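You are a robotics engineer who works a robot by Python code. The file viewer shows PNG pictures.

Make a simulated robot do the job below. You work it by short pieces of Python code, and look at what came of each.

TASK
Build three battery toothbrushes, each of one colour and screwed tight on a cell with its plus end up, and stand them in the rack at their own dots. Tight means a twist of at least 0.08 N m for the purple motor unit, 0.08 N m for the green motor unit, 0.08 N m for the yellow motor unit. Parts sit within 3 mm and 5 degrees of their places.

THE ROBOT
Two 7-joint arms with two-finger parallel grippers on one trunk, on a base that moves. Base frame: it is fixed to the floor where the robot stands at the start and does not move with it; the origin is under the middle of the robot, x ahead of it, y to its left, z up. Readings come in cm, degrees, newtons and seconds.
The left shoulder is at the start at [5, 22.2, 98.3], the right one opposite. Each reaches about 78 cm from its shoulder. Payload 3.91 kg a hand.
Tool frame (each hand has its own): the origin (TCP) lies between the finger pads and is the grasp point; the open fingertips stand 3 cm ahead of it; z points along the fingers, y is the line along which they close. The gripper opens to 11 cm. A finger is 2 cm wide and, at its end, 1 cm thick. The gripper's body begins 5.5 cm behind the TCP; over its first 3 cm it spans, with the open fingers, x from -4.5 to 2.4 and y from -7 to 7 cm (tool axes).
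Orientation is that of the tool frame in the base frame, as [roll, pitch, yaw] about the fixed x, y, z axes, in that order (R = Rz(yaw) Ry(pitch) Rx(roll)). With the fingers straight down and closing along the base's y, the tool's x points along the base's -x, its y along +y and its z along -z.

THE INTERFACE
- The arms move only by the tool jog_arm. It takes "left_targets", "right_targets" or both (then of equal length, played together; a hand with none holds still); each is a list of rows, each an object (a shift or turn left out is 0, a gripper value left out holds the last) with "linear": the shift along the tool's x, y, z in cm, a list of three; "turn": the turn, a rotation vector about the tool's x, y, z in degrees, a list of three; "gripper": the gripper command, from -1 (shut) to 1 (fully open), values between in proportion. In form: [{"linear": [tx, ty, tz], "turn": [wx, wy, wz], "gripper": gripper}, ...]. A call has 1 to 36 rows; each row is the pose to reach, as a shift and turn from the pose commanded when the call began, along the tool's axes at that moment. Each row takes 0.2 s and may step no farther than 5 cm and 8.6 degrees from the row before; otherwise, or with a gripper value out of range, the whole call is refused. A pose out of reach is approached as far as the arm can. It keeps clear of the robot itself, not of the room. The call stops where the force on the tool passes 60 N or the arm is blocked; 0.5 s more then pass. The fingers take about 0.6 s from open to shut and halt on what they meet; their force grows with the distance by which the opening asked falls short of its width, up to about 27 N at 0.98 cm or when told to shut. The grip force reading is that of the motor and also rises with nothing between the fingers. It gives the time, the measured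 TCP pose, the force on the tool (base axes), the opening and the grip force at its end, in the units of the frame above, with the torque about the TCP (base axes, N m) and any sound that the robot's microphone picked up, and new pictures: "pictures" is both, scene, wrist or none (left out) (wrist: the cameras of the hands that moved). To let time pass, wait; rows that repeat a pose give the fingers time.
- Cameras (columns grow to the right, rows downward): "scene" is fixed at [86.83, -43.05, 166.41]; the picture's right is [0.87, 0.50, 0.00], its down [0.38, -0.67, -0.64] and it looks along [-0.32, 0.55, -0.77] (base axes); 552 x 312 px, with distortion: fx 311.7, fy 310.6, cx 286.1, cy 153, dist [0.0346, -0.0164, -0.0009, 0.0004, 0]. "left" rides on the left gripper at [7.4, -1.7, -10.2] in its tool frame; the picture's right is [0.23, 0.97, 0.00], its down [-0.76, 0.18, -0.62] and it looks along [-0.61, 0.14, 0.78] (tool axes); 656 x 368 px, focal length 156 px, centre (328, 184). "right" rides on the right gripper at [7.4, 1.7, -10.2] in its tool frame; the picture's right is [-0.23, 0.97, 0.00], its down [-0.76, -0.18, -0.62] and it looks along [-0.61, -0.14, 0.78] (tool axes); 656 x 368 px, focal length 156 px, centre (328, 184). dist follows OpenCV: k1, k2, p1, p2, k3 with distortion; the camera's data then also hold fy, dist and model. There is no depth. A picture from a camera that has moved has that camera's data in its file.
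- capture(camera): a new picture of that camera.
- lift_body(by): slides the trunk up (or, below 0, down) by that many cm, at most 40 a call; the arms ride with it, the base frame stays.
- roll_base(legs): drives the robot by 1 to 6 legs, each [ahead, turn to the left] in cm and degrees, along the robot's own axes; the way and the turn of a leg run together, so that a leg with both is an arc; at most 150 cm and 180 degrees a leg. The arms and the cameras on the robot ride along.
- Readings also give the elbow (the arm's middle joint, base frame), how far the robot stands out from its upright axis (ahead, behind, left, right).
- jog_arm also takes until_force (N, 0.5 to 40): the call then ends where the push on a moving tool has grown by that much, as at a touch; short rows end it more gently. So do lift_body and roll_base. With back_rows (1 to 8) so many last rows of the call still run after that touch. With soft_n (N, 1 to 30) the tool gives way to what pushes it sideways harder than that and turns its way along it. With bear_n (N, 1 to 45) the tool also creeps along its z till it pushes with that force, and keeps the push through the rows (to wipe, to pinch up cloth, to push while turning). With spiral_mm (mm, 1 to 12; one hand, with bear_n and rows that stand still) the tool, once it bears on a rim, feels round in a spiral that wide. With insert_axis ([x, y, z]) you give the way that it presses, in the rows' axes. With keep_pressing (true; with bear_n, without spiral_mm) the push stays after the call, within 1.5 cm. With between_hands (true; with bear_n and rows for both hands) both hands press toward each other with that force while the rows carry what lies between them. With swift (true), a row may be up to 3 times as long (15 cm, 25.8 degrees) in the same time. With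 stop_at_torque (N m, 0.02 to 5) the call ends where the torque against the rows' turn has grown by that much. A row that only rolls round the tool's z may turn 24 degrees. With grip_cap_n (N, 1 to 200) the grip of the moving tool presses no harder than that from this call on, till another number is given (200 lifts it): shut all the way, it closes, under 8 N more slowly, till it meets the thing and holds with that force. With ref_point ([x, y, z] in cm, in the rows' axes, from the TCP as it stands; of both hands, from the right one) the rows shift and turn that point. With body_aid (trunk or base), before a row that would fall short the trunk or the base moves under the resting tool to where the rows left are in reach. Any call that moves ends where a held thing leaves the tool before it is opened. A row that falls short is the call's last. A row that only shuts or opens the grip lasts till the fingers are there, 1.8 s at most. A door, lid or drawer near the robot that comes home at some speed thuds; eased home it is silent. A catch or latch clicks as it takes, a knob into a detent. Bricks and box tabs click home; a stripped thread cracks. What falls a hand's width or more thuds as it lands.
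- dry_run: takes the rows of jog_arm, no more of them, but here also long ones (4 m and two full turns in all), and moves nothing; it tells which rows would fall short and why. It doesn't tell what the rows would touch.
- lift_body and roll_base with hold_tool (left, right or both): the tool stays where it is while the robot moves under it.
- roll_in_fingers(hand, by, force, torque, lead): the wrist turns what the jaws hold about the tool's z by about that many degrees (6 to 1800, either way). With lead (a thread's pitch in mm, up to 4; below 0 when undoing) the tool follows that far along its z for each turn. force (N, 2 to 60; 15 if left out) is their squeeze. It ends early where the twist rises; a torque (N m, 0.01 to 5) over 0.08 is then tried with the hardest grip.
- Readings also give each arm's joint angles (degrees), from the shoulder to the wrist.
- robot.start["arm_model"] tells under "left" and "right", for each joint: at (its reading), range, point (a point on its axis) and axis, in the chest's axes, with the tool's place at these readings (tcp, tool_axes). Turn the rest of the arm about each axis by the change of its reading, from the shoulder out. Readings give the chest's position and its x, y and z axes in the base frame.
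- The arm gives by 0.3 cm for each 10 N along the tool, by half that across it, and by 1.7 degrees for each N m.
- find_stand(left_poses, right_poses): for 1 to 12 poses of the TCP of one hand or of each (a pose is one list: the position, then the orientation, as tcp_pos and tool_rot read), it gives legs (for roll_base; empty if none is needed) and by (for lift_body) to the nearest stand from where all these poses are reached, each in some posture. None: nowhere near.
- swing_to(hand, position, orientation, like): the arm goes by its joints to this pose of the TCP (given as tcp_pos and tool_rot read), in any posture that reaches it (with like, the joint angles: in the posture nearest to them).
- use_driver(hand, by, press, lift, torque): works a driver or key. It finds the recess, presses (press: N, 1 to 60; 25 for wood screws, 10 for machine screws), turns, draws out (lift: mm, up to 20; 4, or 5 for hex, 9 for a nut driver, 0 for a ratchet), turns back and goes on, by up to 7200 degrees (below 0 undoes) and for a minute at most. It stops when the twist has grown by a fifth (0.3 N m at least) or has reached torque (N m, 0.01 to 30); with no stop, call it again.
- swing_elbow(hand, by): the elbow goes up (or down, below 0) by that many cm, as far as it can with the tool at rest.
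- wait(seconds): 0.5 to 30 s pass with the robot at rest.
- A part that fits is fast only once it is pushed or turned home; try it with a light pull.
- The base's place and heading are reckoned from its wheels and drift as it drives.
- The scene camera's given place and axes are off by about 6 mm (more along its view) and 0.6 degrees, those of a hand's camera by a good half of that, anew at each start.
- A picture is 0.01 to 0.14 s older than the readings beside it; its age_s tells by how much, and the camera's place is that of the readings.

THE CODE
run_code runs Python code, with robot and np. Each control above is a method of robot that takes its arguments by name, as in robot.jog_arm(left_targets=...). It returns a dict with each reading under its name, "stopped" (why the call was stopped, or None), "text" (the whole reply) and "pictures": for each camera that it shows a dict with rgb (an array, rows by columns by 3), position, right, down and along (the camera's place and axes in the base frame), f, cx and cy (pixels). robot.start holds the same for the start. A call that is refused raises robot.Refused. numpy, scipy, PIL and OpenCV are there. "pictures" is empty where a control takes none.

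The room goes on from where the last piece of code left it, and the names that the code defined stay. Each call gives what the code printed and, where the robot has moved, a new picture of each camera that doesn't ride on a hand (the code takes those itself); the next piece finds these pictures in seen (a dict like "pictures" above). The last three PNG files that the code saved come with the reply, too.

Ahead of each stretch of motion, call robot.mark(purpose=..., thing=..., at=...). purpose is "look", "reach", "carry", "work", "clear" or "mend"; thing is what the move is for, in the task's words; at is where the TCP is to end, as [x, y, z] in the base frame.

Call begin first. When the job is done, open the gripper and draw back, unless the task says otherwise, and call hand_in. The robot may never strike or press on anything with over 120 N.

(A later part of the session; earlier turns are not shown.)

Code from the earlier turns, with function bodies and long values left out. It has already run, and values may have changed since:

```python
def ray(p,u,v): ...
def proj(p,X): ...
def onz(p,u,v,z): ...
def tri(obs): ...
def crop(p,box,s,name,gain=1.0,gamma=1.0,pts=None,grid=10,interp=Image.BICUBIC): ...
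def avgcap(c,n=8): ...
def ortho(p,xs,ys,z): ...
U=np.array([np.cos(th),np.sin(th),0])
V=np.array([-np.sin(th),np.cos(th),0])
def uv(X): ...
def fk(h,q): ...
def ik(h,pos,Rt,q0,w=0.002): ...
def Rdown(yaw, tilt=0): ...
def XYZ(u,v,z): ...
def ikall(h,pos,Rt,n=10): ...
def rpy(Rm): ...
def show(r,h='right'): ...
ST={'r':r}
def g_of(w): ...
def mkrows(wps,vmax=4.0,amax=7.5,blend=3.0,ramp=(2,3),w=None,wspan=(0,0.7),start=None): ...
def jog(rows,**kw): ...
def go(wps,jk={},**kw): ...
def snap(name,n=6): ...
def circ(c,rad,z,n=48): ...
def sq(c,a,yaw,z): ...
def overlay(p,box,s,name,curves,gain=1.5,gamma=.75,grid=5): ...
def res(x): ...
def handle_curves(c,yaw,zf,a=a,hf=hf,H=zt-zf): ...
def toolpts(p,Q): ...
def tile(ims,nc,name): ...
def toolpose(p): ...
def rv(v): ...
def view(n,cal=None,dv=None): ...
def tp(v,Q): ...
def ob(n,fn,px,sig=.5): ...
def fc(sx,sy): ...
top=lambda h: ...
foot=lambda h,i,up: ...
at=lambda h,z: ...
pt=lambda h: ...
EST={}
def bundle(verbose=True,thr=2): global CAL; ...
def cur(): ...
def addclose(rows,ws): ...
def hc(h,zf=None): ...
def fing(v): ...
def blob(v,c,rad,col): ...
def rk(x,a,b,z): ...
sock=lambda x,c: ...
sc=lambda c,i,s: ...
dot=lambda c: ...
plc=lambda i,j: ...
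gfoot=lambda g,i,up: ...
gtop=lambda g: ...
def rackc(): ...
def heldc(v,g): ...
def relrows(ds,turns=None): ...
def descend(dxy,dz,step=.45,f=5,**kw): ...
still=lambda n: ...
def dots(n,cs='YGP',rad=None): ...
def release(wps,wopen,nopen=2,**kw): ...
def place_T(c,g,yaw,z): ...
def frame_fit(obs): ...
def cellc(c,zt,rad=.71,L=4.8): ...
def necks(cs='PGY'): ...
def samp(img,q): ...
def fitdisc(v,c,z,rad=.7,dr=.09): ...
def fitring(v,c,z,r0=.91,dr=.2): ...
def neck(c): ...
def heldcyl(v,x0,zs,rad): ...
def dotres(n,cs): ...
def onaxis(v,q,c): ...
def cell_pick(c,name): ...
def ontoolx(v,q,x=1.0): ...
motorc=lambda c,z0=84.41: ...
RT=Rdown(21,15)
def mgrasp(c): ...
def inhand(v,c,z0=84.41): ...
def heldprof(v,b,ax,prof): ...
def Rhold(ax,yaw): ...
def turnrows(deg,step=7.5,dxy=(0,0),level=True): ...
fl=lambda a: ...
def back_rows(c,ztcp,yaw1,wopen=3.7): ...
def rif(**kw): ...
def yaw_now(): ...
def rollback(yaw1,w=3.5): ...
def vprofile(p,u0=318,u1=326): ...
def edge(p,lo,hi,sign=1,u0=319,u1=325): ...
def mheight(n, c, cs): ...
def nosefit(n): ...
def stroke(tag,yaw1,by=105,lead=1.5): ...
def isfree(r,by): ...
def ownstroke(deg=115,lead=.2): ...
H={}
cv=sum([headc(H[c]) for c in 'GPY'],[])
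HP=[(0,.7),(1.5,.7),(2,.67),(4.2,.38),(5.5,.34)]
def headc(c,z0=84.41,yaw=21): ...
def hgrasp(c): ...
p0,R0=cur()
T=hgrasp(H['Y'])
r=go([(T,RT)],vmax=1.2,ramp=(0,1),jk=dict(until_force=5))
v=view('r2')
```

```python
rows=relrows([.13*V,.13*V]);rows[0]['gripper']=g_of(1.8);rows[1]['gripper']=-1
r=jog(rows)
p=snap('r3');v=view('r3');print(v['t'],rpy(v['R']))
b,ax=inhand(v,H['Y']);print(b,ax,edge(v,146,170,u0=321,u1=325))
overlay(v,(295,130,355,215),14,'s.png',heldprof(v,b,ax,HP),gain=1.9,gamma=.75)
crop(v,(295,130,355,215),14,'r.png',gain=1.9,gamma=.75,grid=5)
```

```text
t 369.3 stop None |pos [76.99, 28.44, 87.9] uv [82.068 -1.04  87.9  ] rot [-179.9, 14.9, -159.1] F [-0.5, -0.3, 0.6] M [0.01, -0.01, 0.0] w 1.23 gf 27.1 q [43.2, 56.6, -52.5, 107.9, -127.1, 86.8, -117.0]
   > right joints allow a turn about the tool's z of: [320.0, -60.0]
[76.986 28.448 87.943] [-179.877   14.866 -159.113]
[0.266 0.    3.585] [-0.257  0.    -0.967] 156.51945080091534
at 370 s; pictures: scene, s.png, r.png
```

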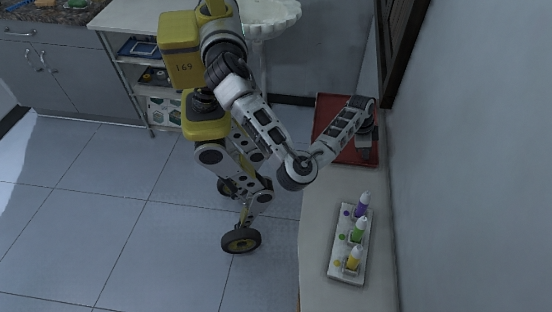

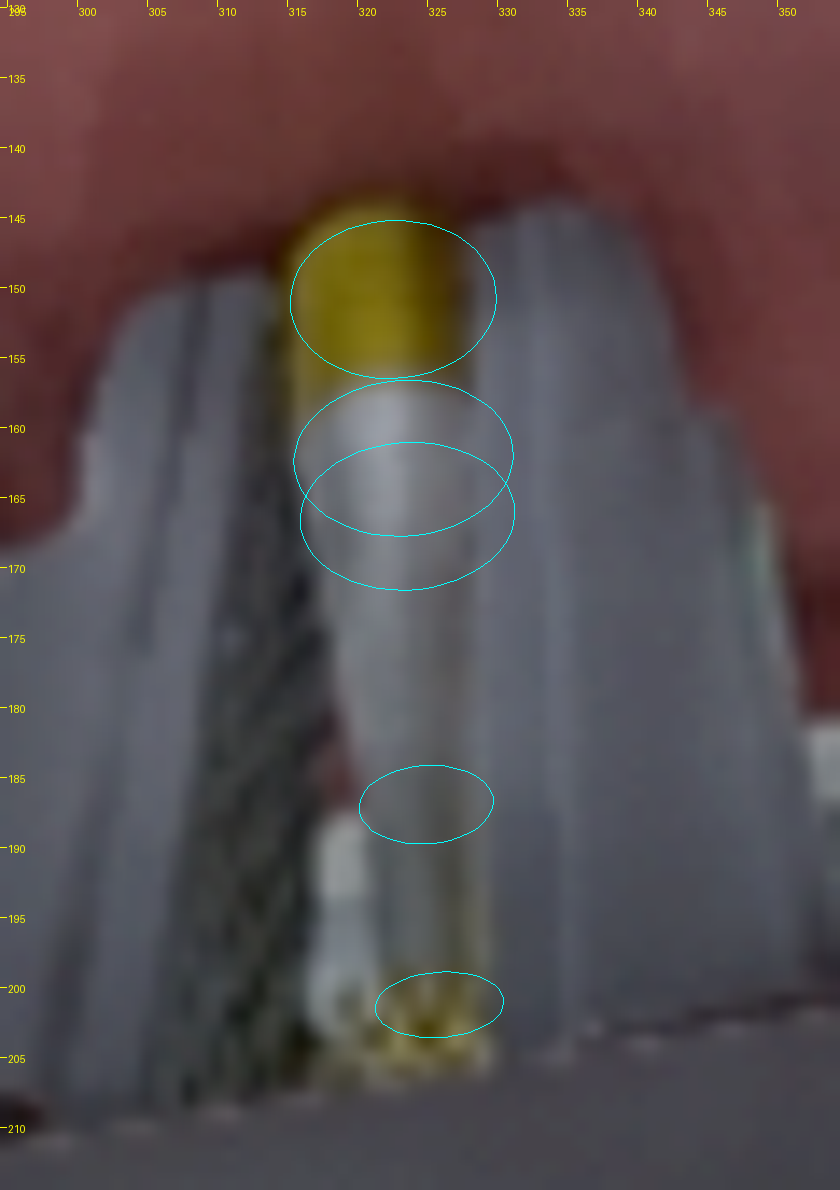

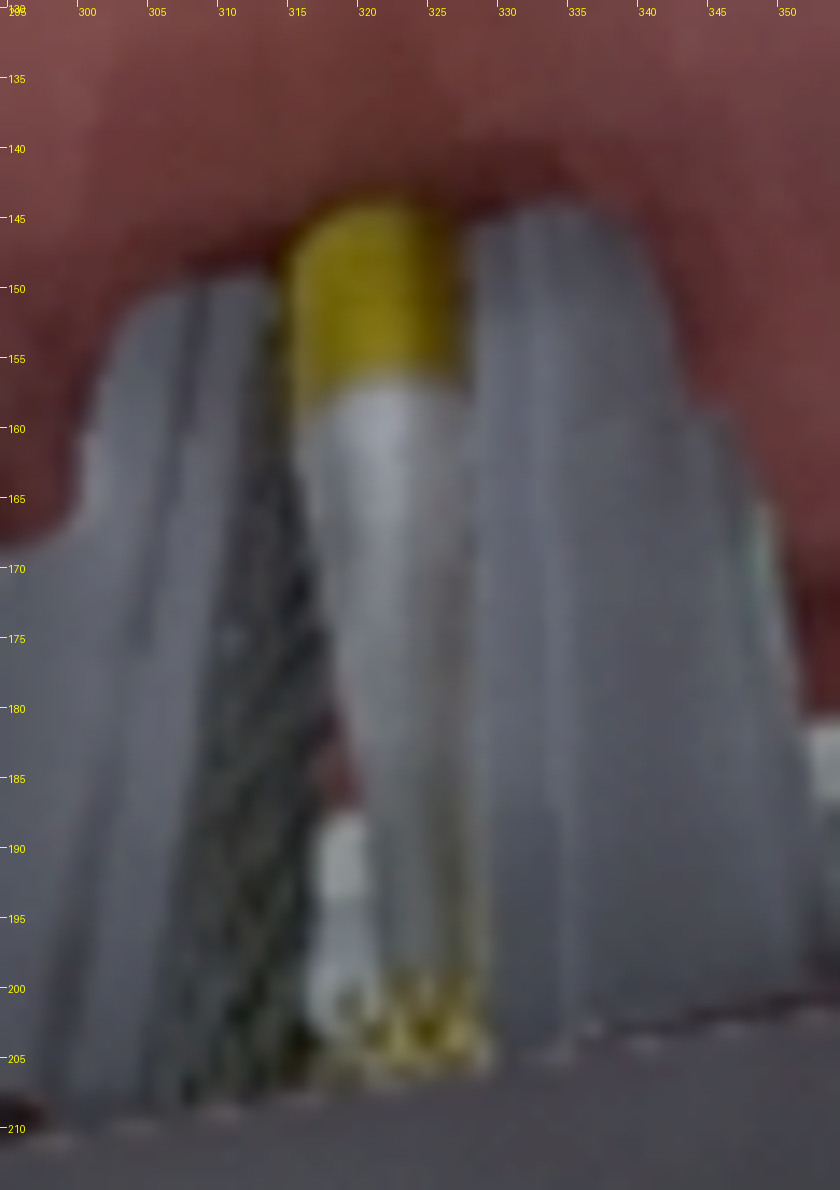

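```python
b=np.array([.38,0,3.6])
RP=Rhold(ax,10)
T=np.r_[neck('Y')[:2],101.0]-RP@b;p0,R0=cur()
robot.mark(purpose='carry',thing='yellow brush head',at=list(T))
r=go([(p0+[0,0,6],R0),(XYZ(77,-6,101),R0),(XYZ(74,-33,106.5),RP),(T+[0,0,1.5],RP),(T,RP)],blend=3)
p=snap('s1');v=view('s1');print(v['t'],rpy(v['R']),r['right_elbow'])
d=dotres('s1','YG')
overlay(v,(295,105,355,190),14,'s.png',heldprof(v,b,ax,HP)+motorc(sock(EST,'Y')[:2]+d,90.83)[2:],gain=1.5,gamma=.9)
crop(v,(295,105,355,190),14,'r.png',gain=1.5,gamma=.9,grid=5)
crop(v,(280,30,520,220),5,'l.png',gain=1.3,gamma=.9,grid=10)
print('tip',tp(v,b),v['R']@ax,sock(EST,'Y')[:2]+d,edge(v,146,170,u0=321,u1=325))
```

```text
t 373.5 stop None |pos [87.38, -8.82, 104.23] uv [ 78.415 -39.548 104.23 ] rot [179.9, 15.1, -169.6] F [-0.6, 0.0, 0.3] M [0.0, 0.01, -0.02] w 1.22 gf 26.8 q [48.6, 114.1, -57.8, 89.5, -77.0, 68.7, -168.9]
   > right joints allow a turn about the tool's z of: [360.0, 0.0]
[ 87.416  -8.726 104.304] [ 179.963   15.066 -169.588] [55.03, -18.05, 125.11]
dot Y [0.15 0.03]
dot G [0.13 0.01]
tip [[ 87.975  -8.621 100.729]] [-0.003 -0.001  1.   ] [87.881 -8.572] 156.23877551020408
at 373 s; pictures: scene, s.png, r.png, l.png
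```

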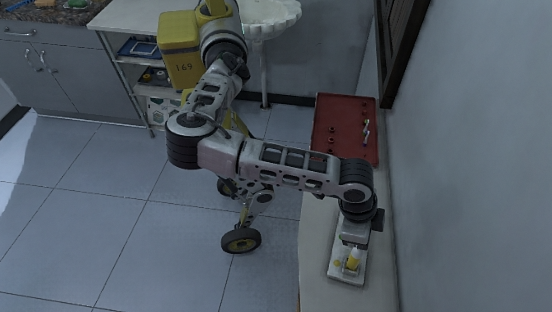

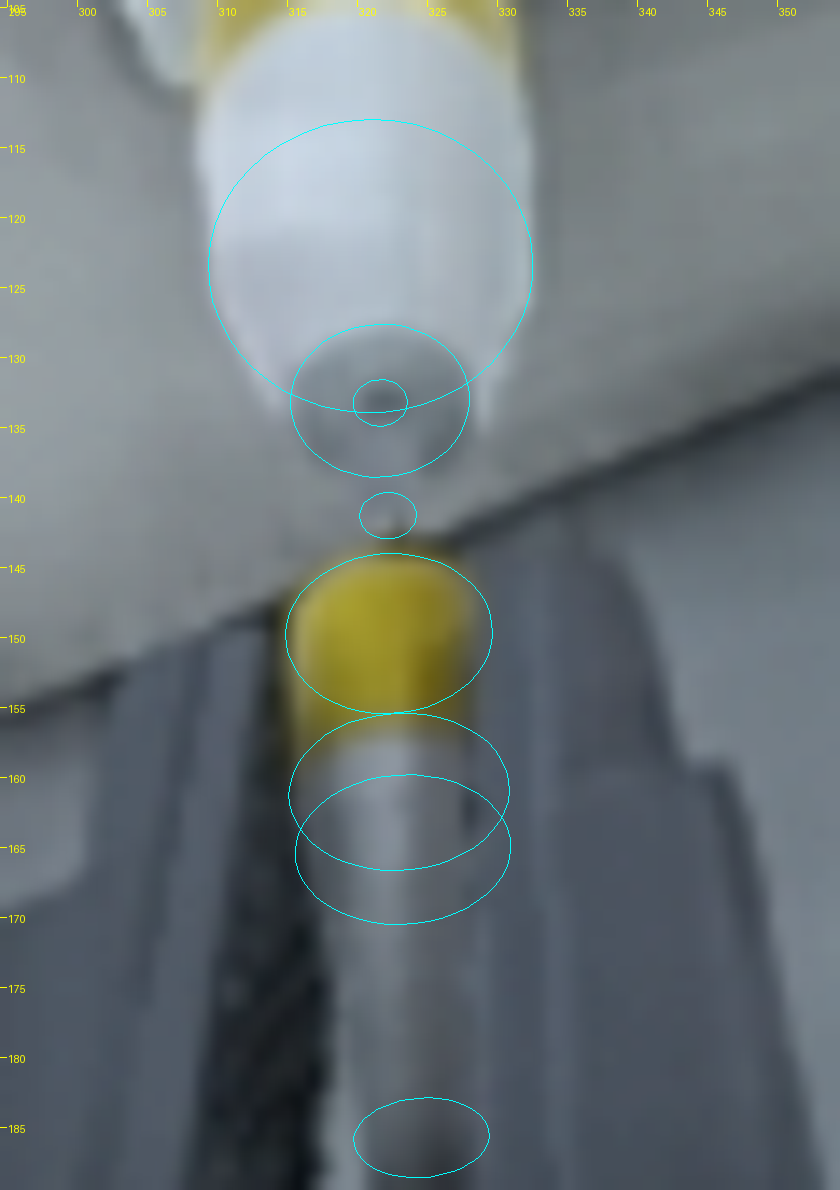

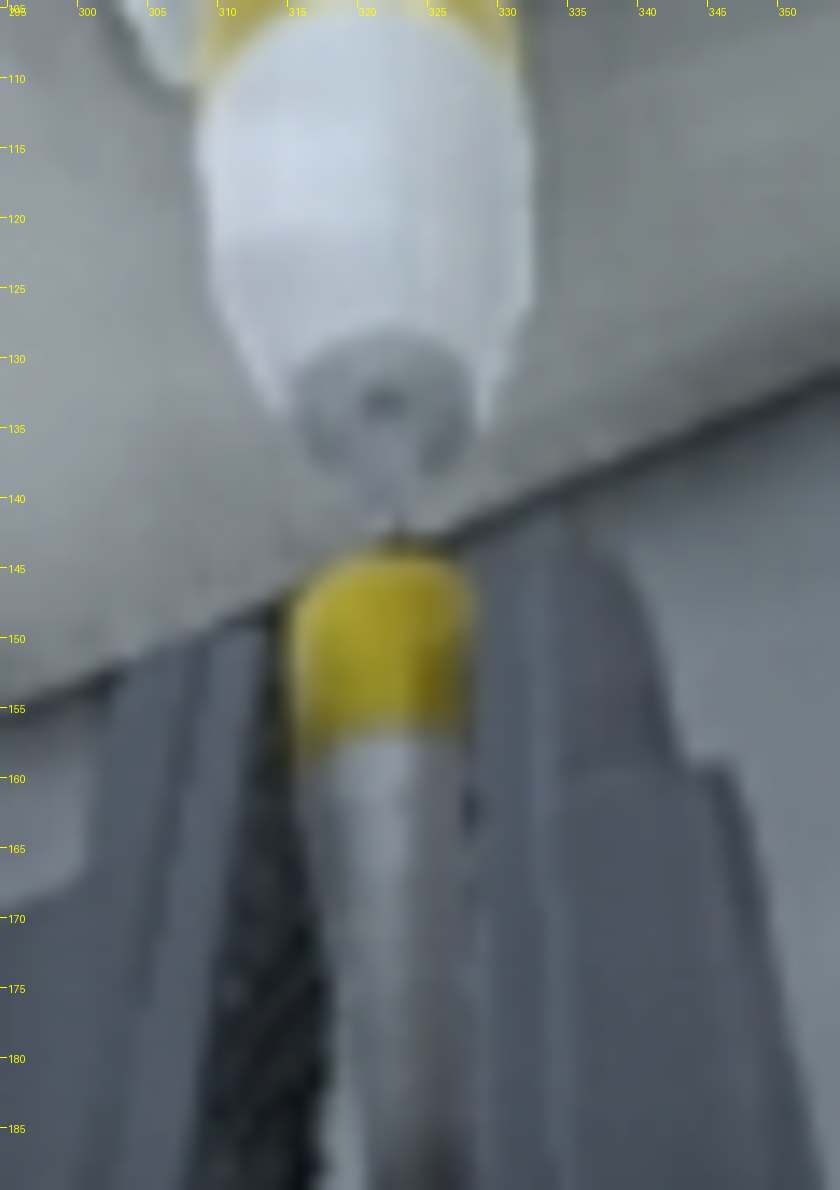

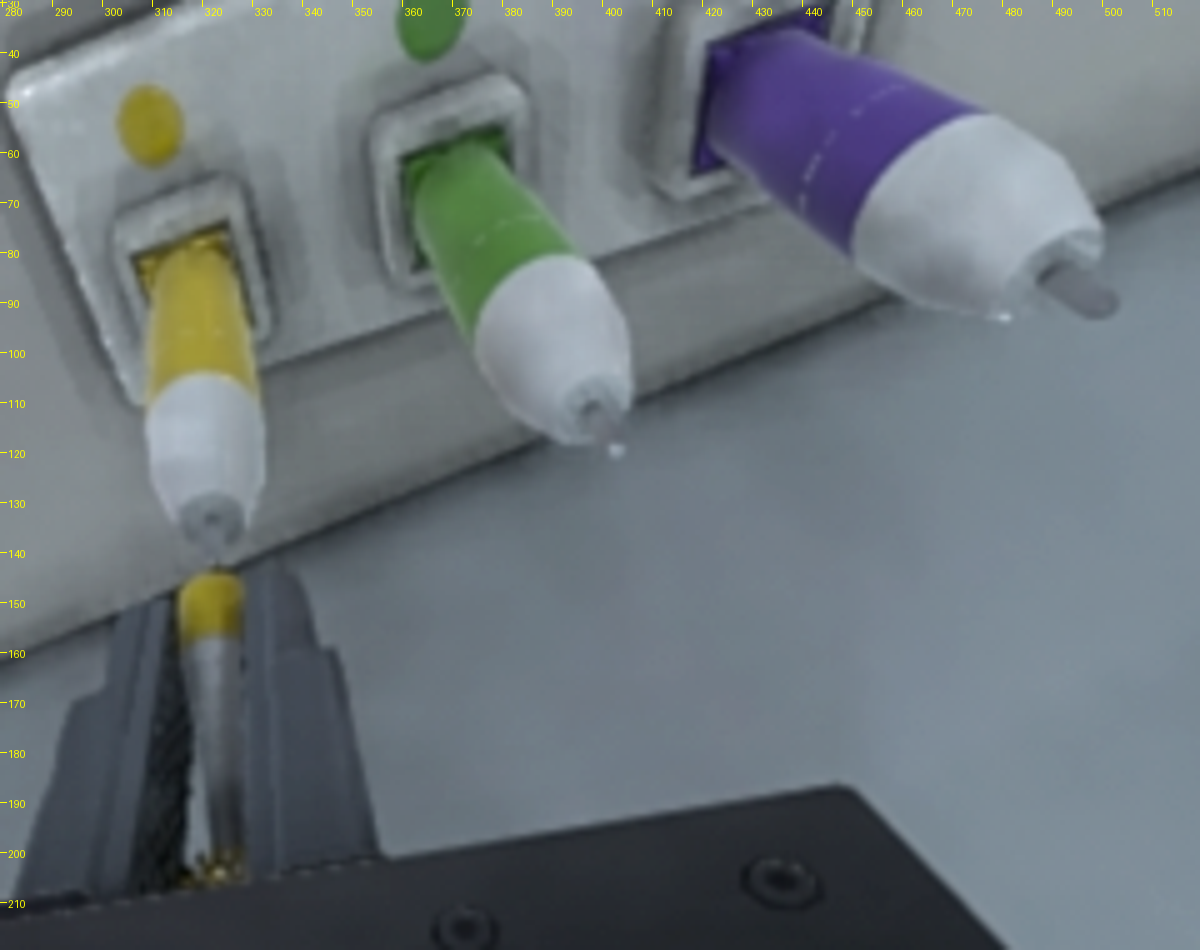

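```python
robot.mark(purpose='carry',thing='yellow brush head',at=[87.35,-8.68,101.9])
r=descend((-.06,.06),2.7,step=.3,f=6)
p=snap('s2');v=view('s2');print(v['t'],rpy(v['R']))
d=dotres('s2','YG')
overlay(v,(295,105,355,190),14,'s.png',heldprof(v,b,ax,HP)+motorc(sock(EST,'Y')[:2]+d,90.83)[2:4],gain=1.5,gamma=.9)
crop(v,(295,105,355,190),14,'r.png',gain=1.5,gamma=.9,grid=5)
print('tip',tp(v,b),v['R']@ax,sock(EST,'Y')[:2]+d,edge(v,146,170,u0=321,u1=325))
```

```text
t 375.9 stop stopped in row 10 (right hand): the force on the tool changed by as much as was asked; the commanded pose now lies on the row's line, as far along as the tool got |pos [87.16, -8.61, 102.36] uv [ 78.285 -39.273 102.36 ] rot [179.9, 15.0, -169.6] F [0.0, 0.0, 0.0] M [0.0, 0.0, -0.03] w 1.22 gf 26.9 q [48.3, 113.9, -60.8, 90.7, -77.3, 65.3, -168.2]
   > right joints allow a turn about the tool's z of: [360.0, 0.0]
   > stopped in row 10 (right hand): the force on the tool changed by as much as was asked; the commanded pose now lies on the row's line, as far along as the tool got
[ 87.162  -8.615 102.383] [ 179.875   14.997 -169.697]
dot Y [0.02 0.05]
dot G [0.03 0.03]
tip [[87.716 -8.507 98.808]] [-0.002 -0.002  1.   ] [87.768 -8.557] 156.21775898520085
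at 376 s; pictures: scene, s.png, r.png
```

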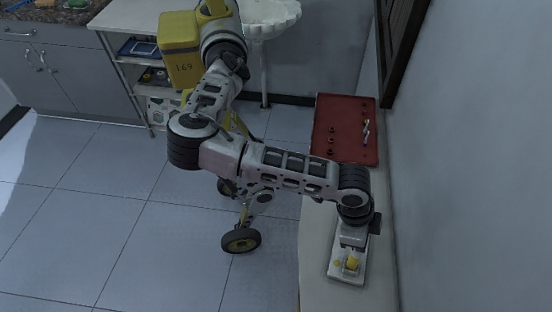

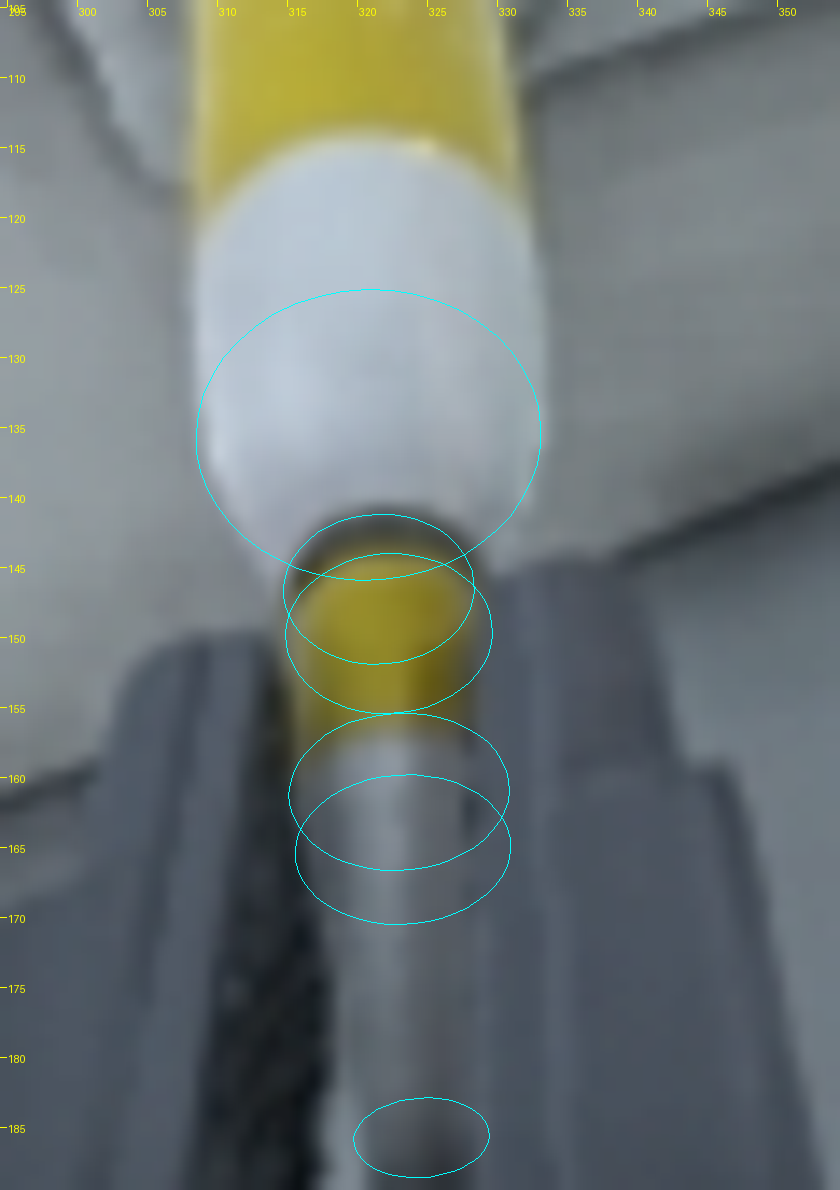

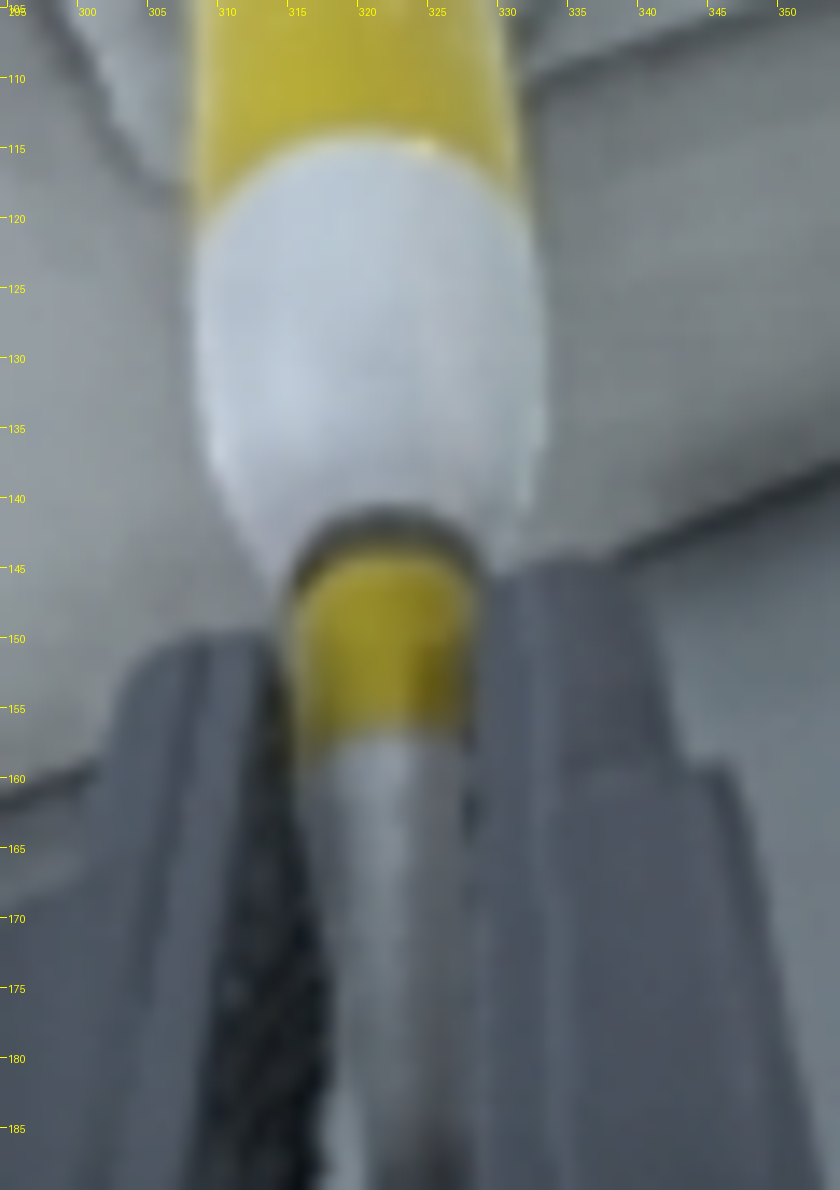

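```python
robot.mark(purpose='work',thing='yellow brush head',at=[87.2,-8.62,101.85])
r=jog(still(7),bear_n=20,insert_axis=fl(-ax))
p=snap('s3');v=view('s3');print(v['t'],rpy(v['R']))
d=dotres('s3','YG')
overlay(v,(295,105,355,190),14,'s.png',heldprof(v,b,ax,HP)+motorc(sock(EST,'Y')[:2]+d,90.83)[2:4],gain=1.5,gamma=.9)
crop(v,(295,105,355,190),14,'r.png',gain=1.5,gamma=.9,grid=5)
print('tip',tp(v,b),v['R']@ax,sock(EST,'Y')[:2]+d,edge(v,146,170,u0=321,u1=325))
```

```text
t 377.5 stop None |pos [87.2, -8.69, 101.83] uv [ 78.294 -39.362 101.83 ] rot [179.7, 16.0, -170.0] F [-0.5, -0.2, 20.6] M [-0.03, -0.08, 0.02] w 1.22 gf 27.2 q [48.4, 113.9, -62.5, 90.7, -77.0, 62.9, -168.3]
   > right joints allow a turn about the tool's z of: [360.0, 0.0]
   > heard: snap
[ 87.272  -8.707 101.822] [ 179.703   16.02  -170.027]
dot Y [ 0.12 -0.01]
dot G [ 0.14 -0.05]
tip [[87.888 -8.58  98.257]] [-0.019 -0.008  1.   ] [87.874 -8.626] 156.4331896551724
at 378 s; pictures: scene, s.png, r.png
```

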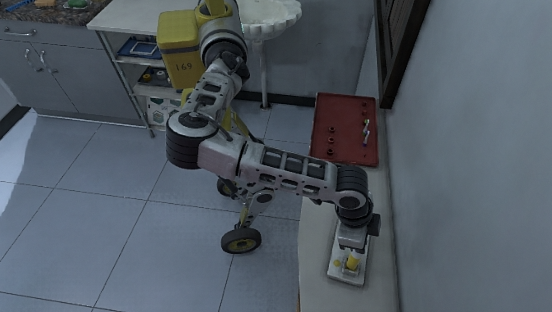

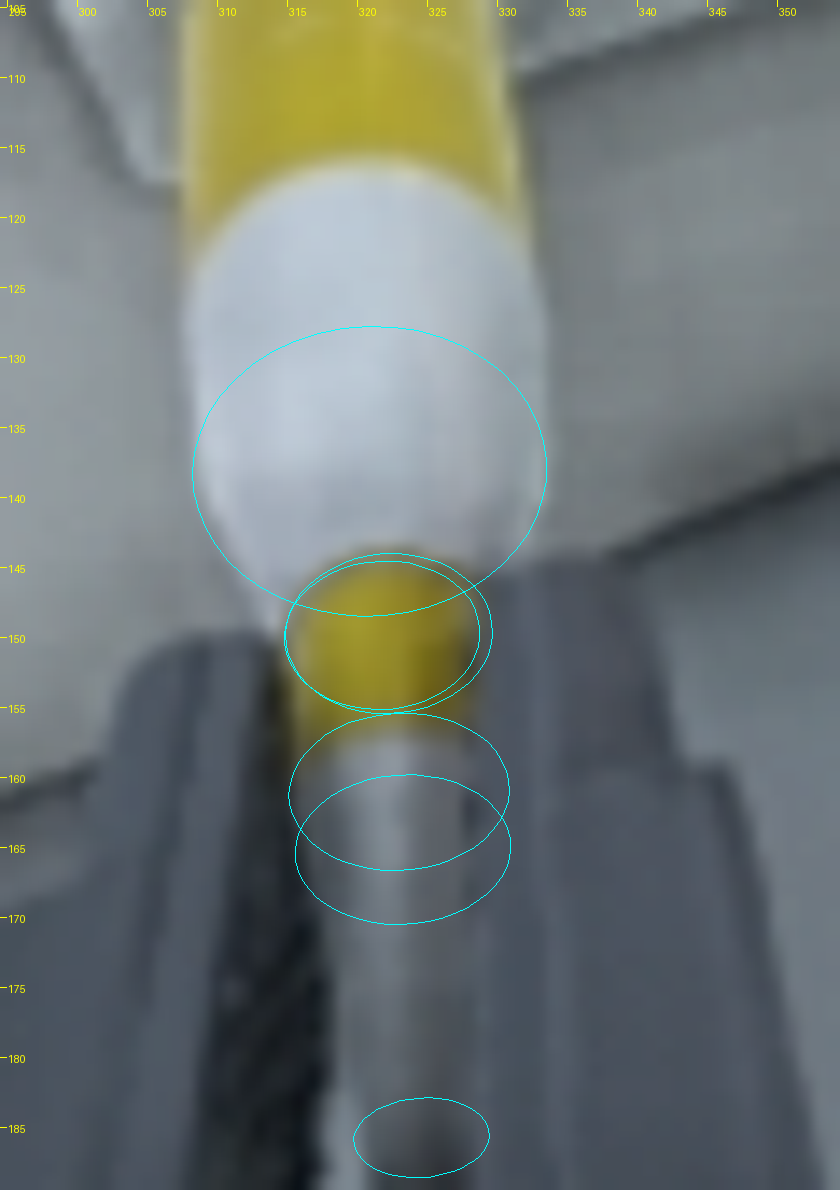

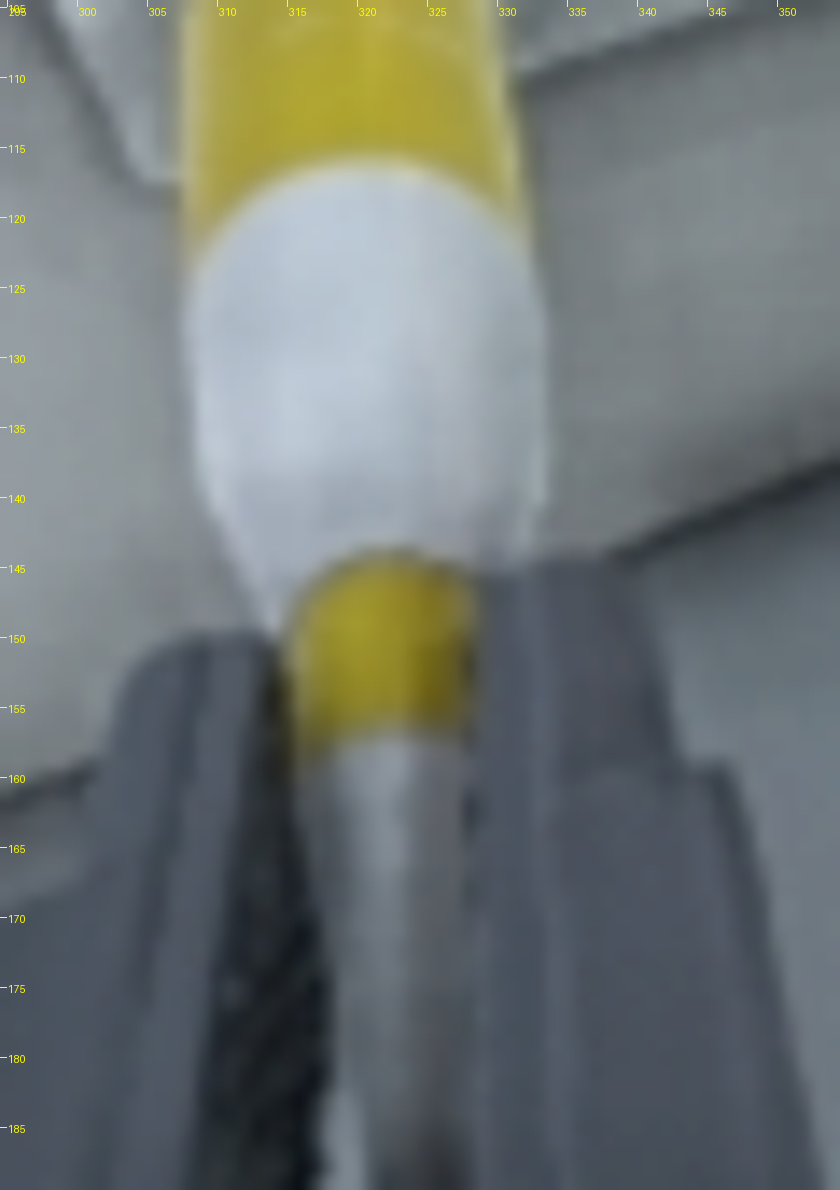

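```python
def letgo_head(name):
    p0,R0=cur()
    end=p0-5.5*U+[0,0,3.5]
    robot.mark(purpose='clear',thing=name,at=list(end))
    up=lambda z:fl(R0.T@np.array([0,0,z]))
    rows=[{'linear':up(.65)},{'linear':up(.85),'gripper':g_of(2.7)},{'linear':up(1.0),'gripper':g_of(2.7)}]
    for f in (.25,.6,1.): rows.append({'linear':fl(R0.T@((end-p0)*f+np.array([0,0,1.]))),'gripper':g_of(2.7)})
    return jog(rows)
r=letgo_head('yellow brush head')
p=snap('s4',3)
T=hgrasp(H['G'])-7.5*RT[:,2];p0,R0=cur()
robot.mark(purpose='reach',thing='green brush head',at=list(T))
r=go([(XYZ(73,-15,104.5),Rdown(16,15)),(XYZ(78.5,7,99.5),RT),(T,RT)],blend=6,ramp=(1,3),w=2.4);print(r['right_elbow'])
p=snap('t1');v=view('t1');print(v['t'],rpy(v['R']))
overlay(v,(250,95,410,205),8,'s.png',sum([headc(H[c]) for c in 'GP'],[])+fing(v),gain=1.5,gamma=.8)
crop(view('s4'),(270,60,520,230),5,'l.png',gain=1.3,gamma=0.9,grid=10)
```

```text
t 379.2 stop None |pos [81.92, -10.9, 105.2] uv [ 72.573 -39.534 105.2  ] rot [179.5, 15.1, -170.0] F [-0.2, -0.6, 0.0] M [-0.01, -0.01, -0.02] w 2.69 gf 0.1 q [52.0, 125.7, -64.6, 99.9, -72.2, 65.0, -170.6]
   > right joints allow a turn about the tool's z of: [360.0, 0.0]
t 382.9 stop None |pos [71.35, 37.58, 95.02] uv [80.078  9.514 95.02 ] rot [-179.8, 14.6, -159.1] F [0.1, -0.6, 0.3] M [-0.02, 0.02, -0.01] w 2.39 gf 0.0 q [63.6, 42.1, -64.3, 107.2, -121.2, 99.5, -103.2]
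   > right joints allow a turn about the tool's z of: [290.0, -70.0]
[70.09, 7.89, 107.69]
[71.353 37.625 95.055] [-179.795   14.575 -159.088]
at 383 s; pictures: scene, s.png, l.png
```

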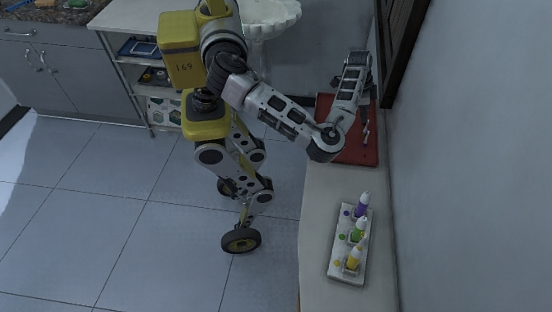

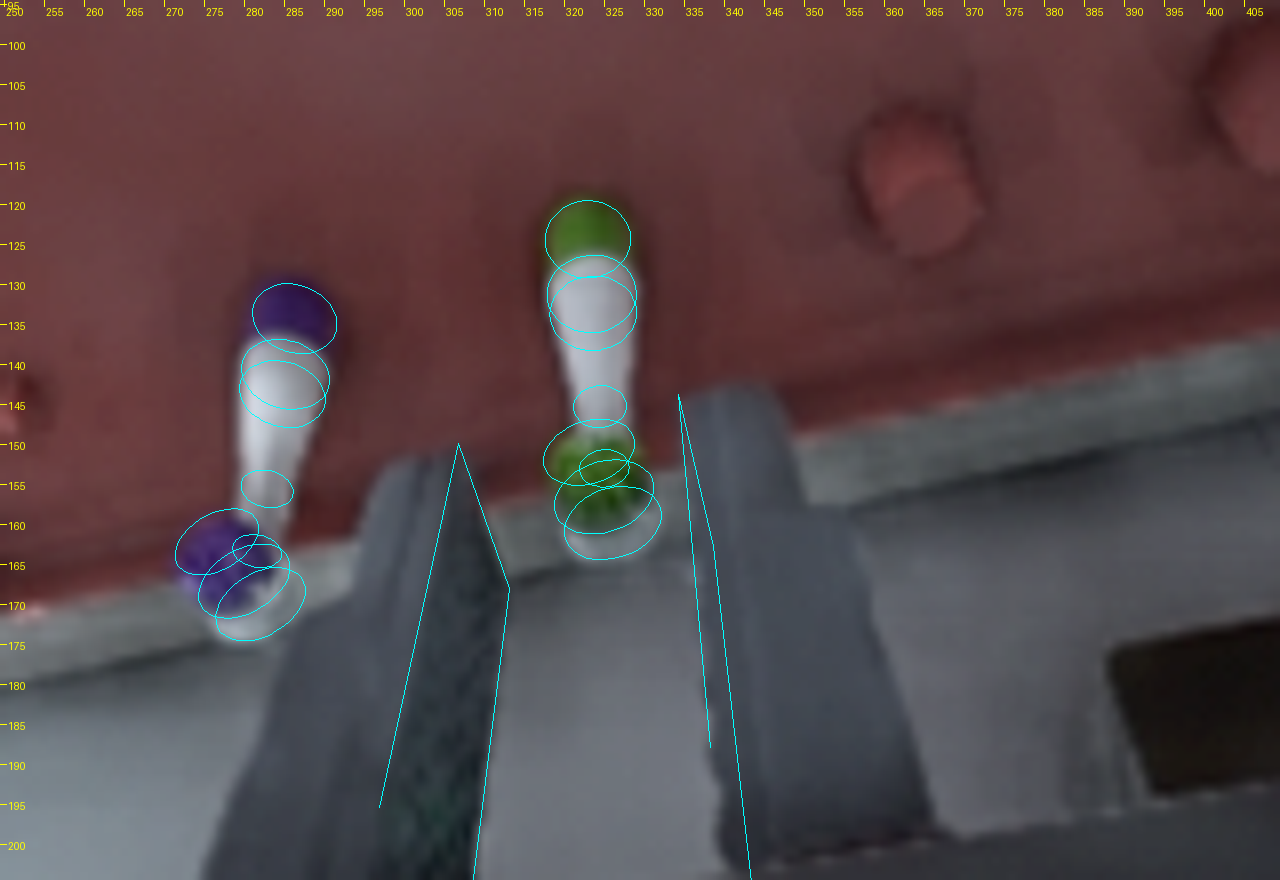

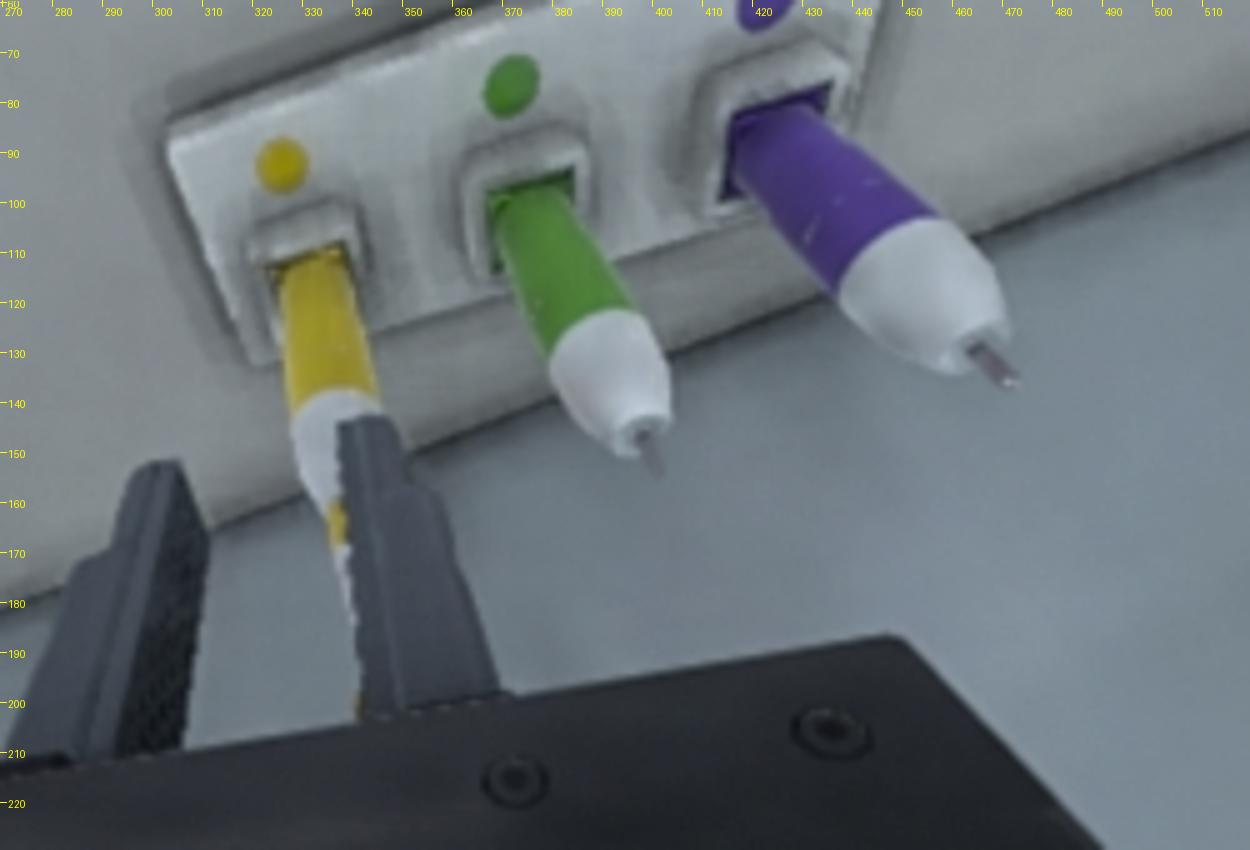

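```python
for c in 'GP': H[c]=H[c]-.07*U[:2]
def head_pick(c,name,tag):
    T=hgrasp(H[c])
    robot.mark(purpose='reach',thing=name,at=list(T))
    r=go([(T,RT)],vmax=1.2,ramp=(0,1),jk=dict(until_force=5));print(r['right_elbow'])
    assert r['stopped'] is None
    snap(tag+'a',2);v=view(tag+'a');dy=(v['R'].T@(np.r_[H[c],85.4]-v['t']))[1];print('dy',dy)
    rows=relrows([dy*V,dy*V]);rows[0]['gripper']=g_of(1.8);rows[1]['gripper']=-1
    r=jog(rows)
    snap(tag+'b');v=view(tag+'b');print(v['t'],rpy(v['R']))
    b,ax=inhand(v,H[c]);print(b,ax,edge(v,146,170,u0=321,u1=325))
    overlay(v,(295,130,355,215),14,'s.png',heldprof(v,b,ax,HP),gain=1.9,gamma=.75)
    return b,ax
HP=[(0,.7),(1.6,.7),(4.2,.38),(5.5,.34)]
b,ax=head_pick('G','green brush head','t2')
```

```text
t 386.2 stop None |pos [72.92, 38.02, 87.94] uv [81.702  9.363 87.94 ] rot [-179.9, 15.1, -159.0] F [-0.1, -0.1, -0.6] M [-0.01, 0.0, -0.01] w 2.39 gf 0.0 q [57.8, 41.2, -68.7, 100.3, -128.1, 89.0, -105.6]
   > right joints allow a turn about the tool's z of: [300.0, -70.0]
[69.16, 7.73, 105.48]
dy -0.04297996107837352
t 387.2 stop None |pos [72.97, 38.03, 87.94] uv [81.752  9.354 87.94 ] rot [-179.9, 15.1, -159.0] F [0.2, 0.2, 0.1] M [-0.03, 0.02, 0.01] w 1.19 gf 27.3 q [57.9, 41.1, -68.7, 100.1, -128.0, 89.0, -105.7]
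   > right joints allow a turn about the tool's z of: [300.0, -70.0]
[72.983 38.119 87.911] [-179.832   15.087 -159.02 ]
[0.328 0.    3.537] [-0.26   0.    -0.966] 158.13736263736263
at 387 s; pictures: scene, s.png
```

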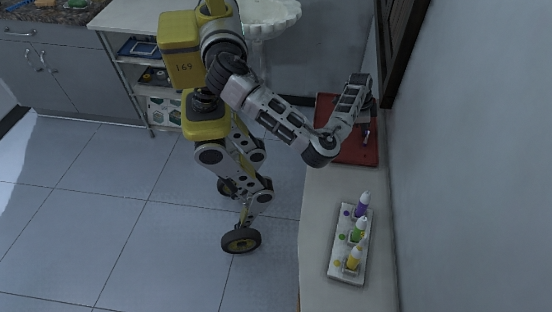

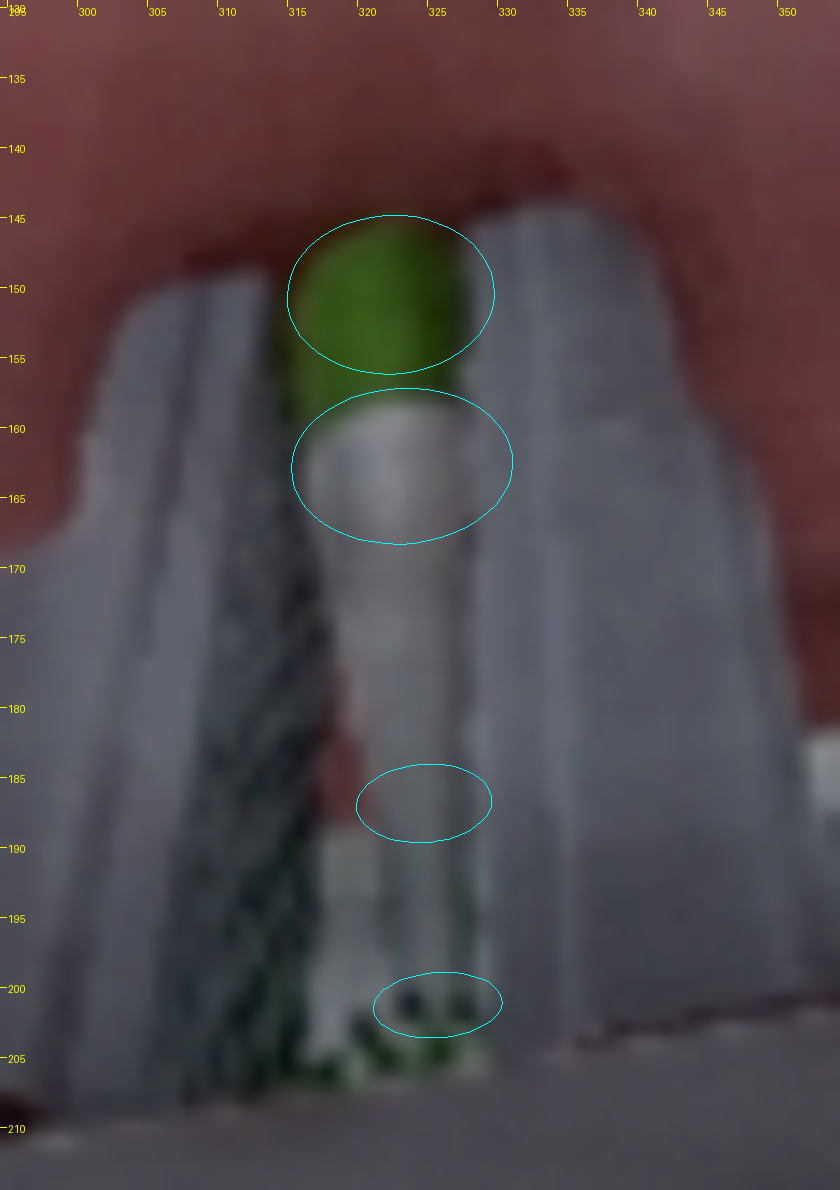

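```python
b=np.array([.23,0,3.55])
def head_carry(c,name,tag,yaw,cs):
    RP=Rhold(ax,yaw)
    T=np.r_[neck(c)[:2],101.0]-RP@b;p0,R0=cur();vv=uv(T)[1]
    robot.mark(purpose='carry',thing=name,at=list(T))
    wps=[(p0+[0,0,7],R0),(XYZ(78,uv(p0)[1]-4,101),R0)]
    wps+=[(XYZ(75,vv+3,106.5),RP)] if c!='P' else [(XYZ(79,vv+4,106.5),RP)]
    r=go(wps+[(T+[0,0,1.5],RP),(T,RP)],blend=3)
    snap(tag);v=view(tag);print(v['t'],rpy(v['R']),r['right_elbow'])
    d=dotres(tag,cs)
    overlay(v,(295,105,355,190),14,'s.png',heldprof(v,b,ax,HP)+motorc(sock(EST,c)[:2]+d,90.83)[2:],gain=1.5,gamma=.9)
    crop(v,(295,105,355,190),14,'r.png',gain=1.5,gamma=.9,grid=5)
    crop(v,(170,30,470,230),4,'l.png',gain=1.3,gamma=.9,grid=10)
    print('tip',tp(v,b),v['R']@ax,sock(EST,c)[:2]+d,edge(v,146,170,u0=321,u1=325))
head_carry('G','green brush head','u1',12,'YG')
```

```text
t 391.0 stop None |pos [85.45, -1.54, 104.37] uv [ 79.223 -32.06  104.37 ] rot [-180.0, 15.3, -167.9] F [-0.7, -0.4, -0.1] M [0.02, 0.02, -0.01] w 1.19 gf 27.1 q [61.6, 108.5, -60.3, 101.2, -87.5, 76.9, -154.8]
   > right joints allow a turn about the tool's z of: [320.0, -10.0]
[ 85.459  -1.537 104.381] [-179.954   15.288 -167.845] [56.34, -18.36, 121.88]
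dot Y [0.16 0.01]
dot G [0.15 0.  ]
tip [[ 86.157  -1.39  100.896]] [-0.004  0.     1.   ] [86.099 -1.303] 158.1081081081081
at 391 s; pictures: scene, s.png, r.png, l.png
```

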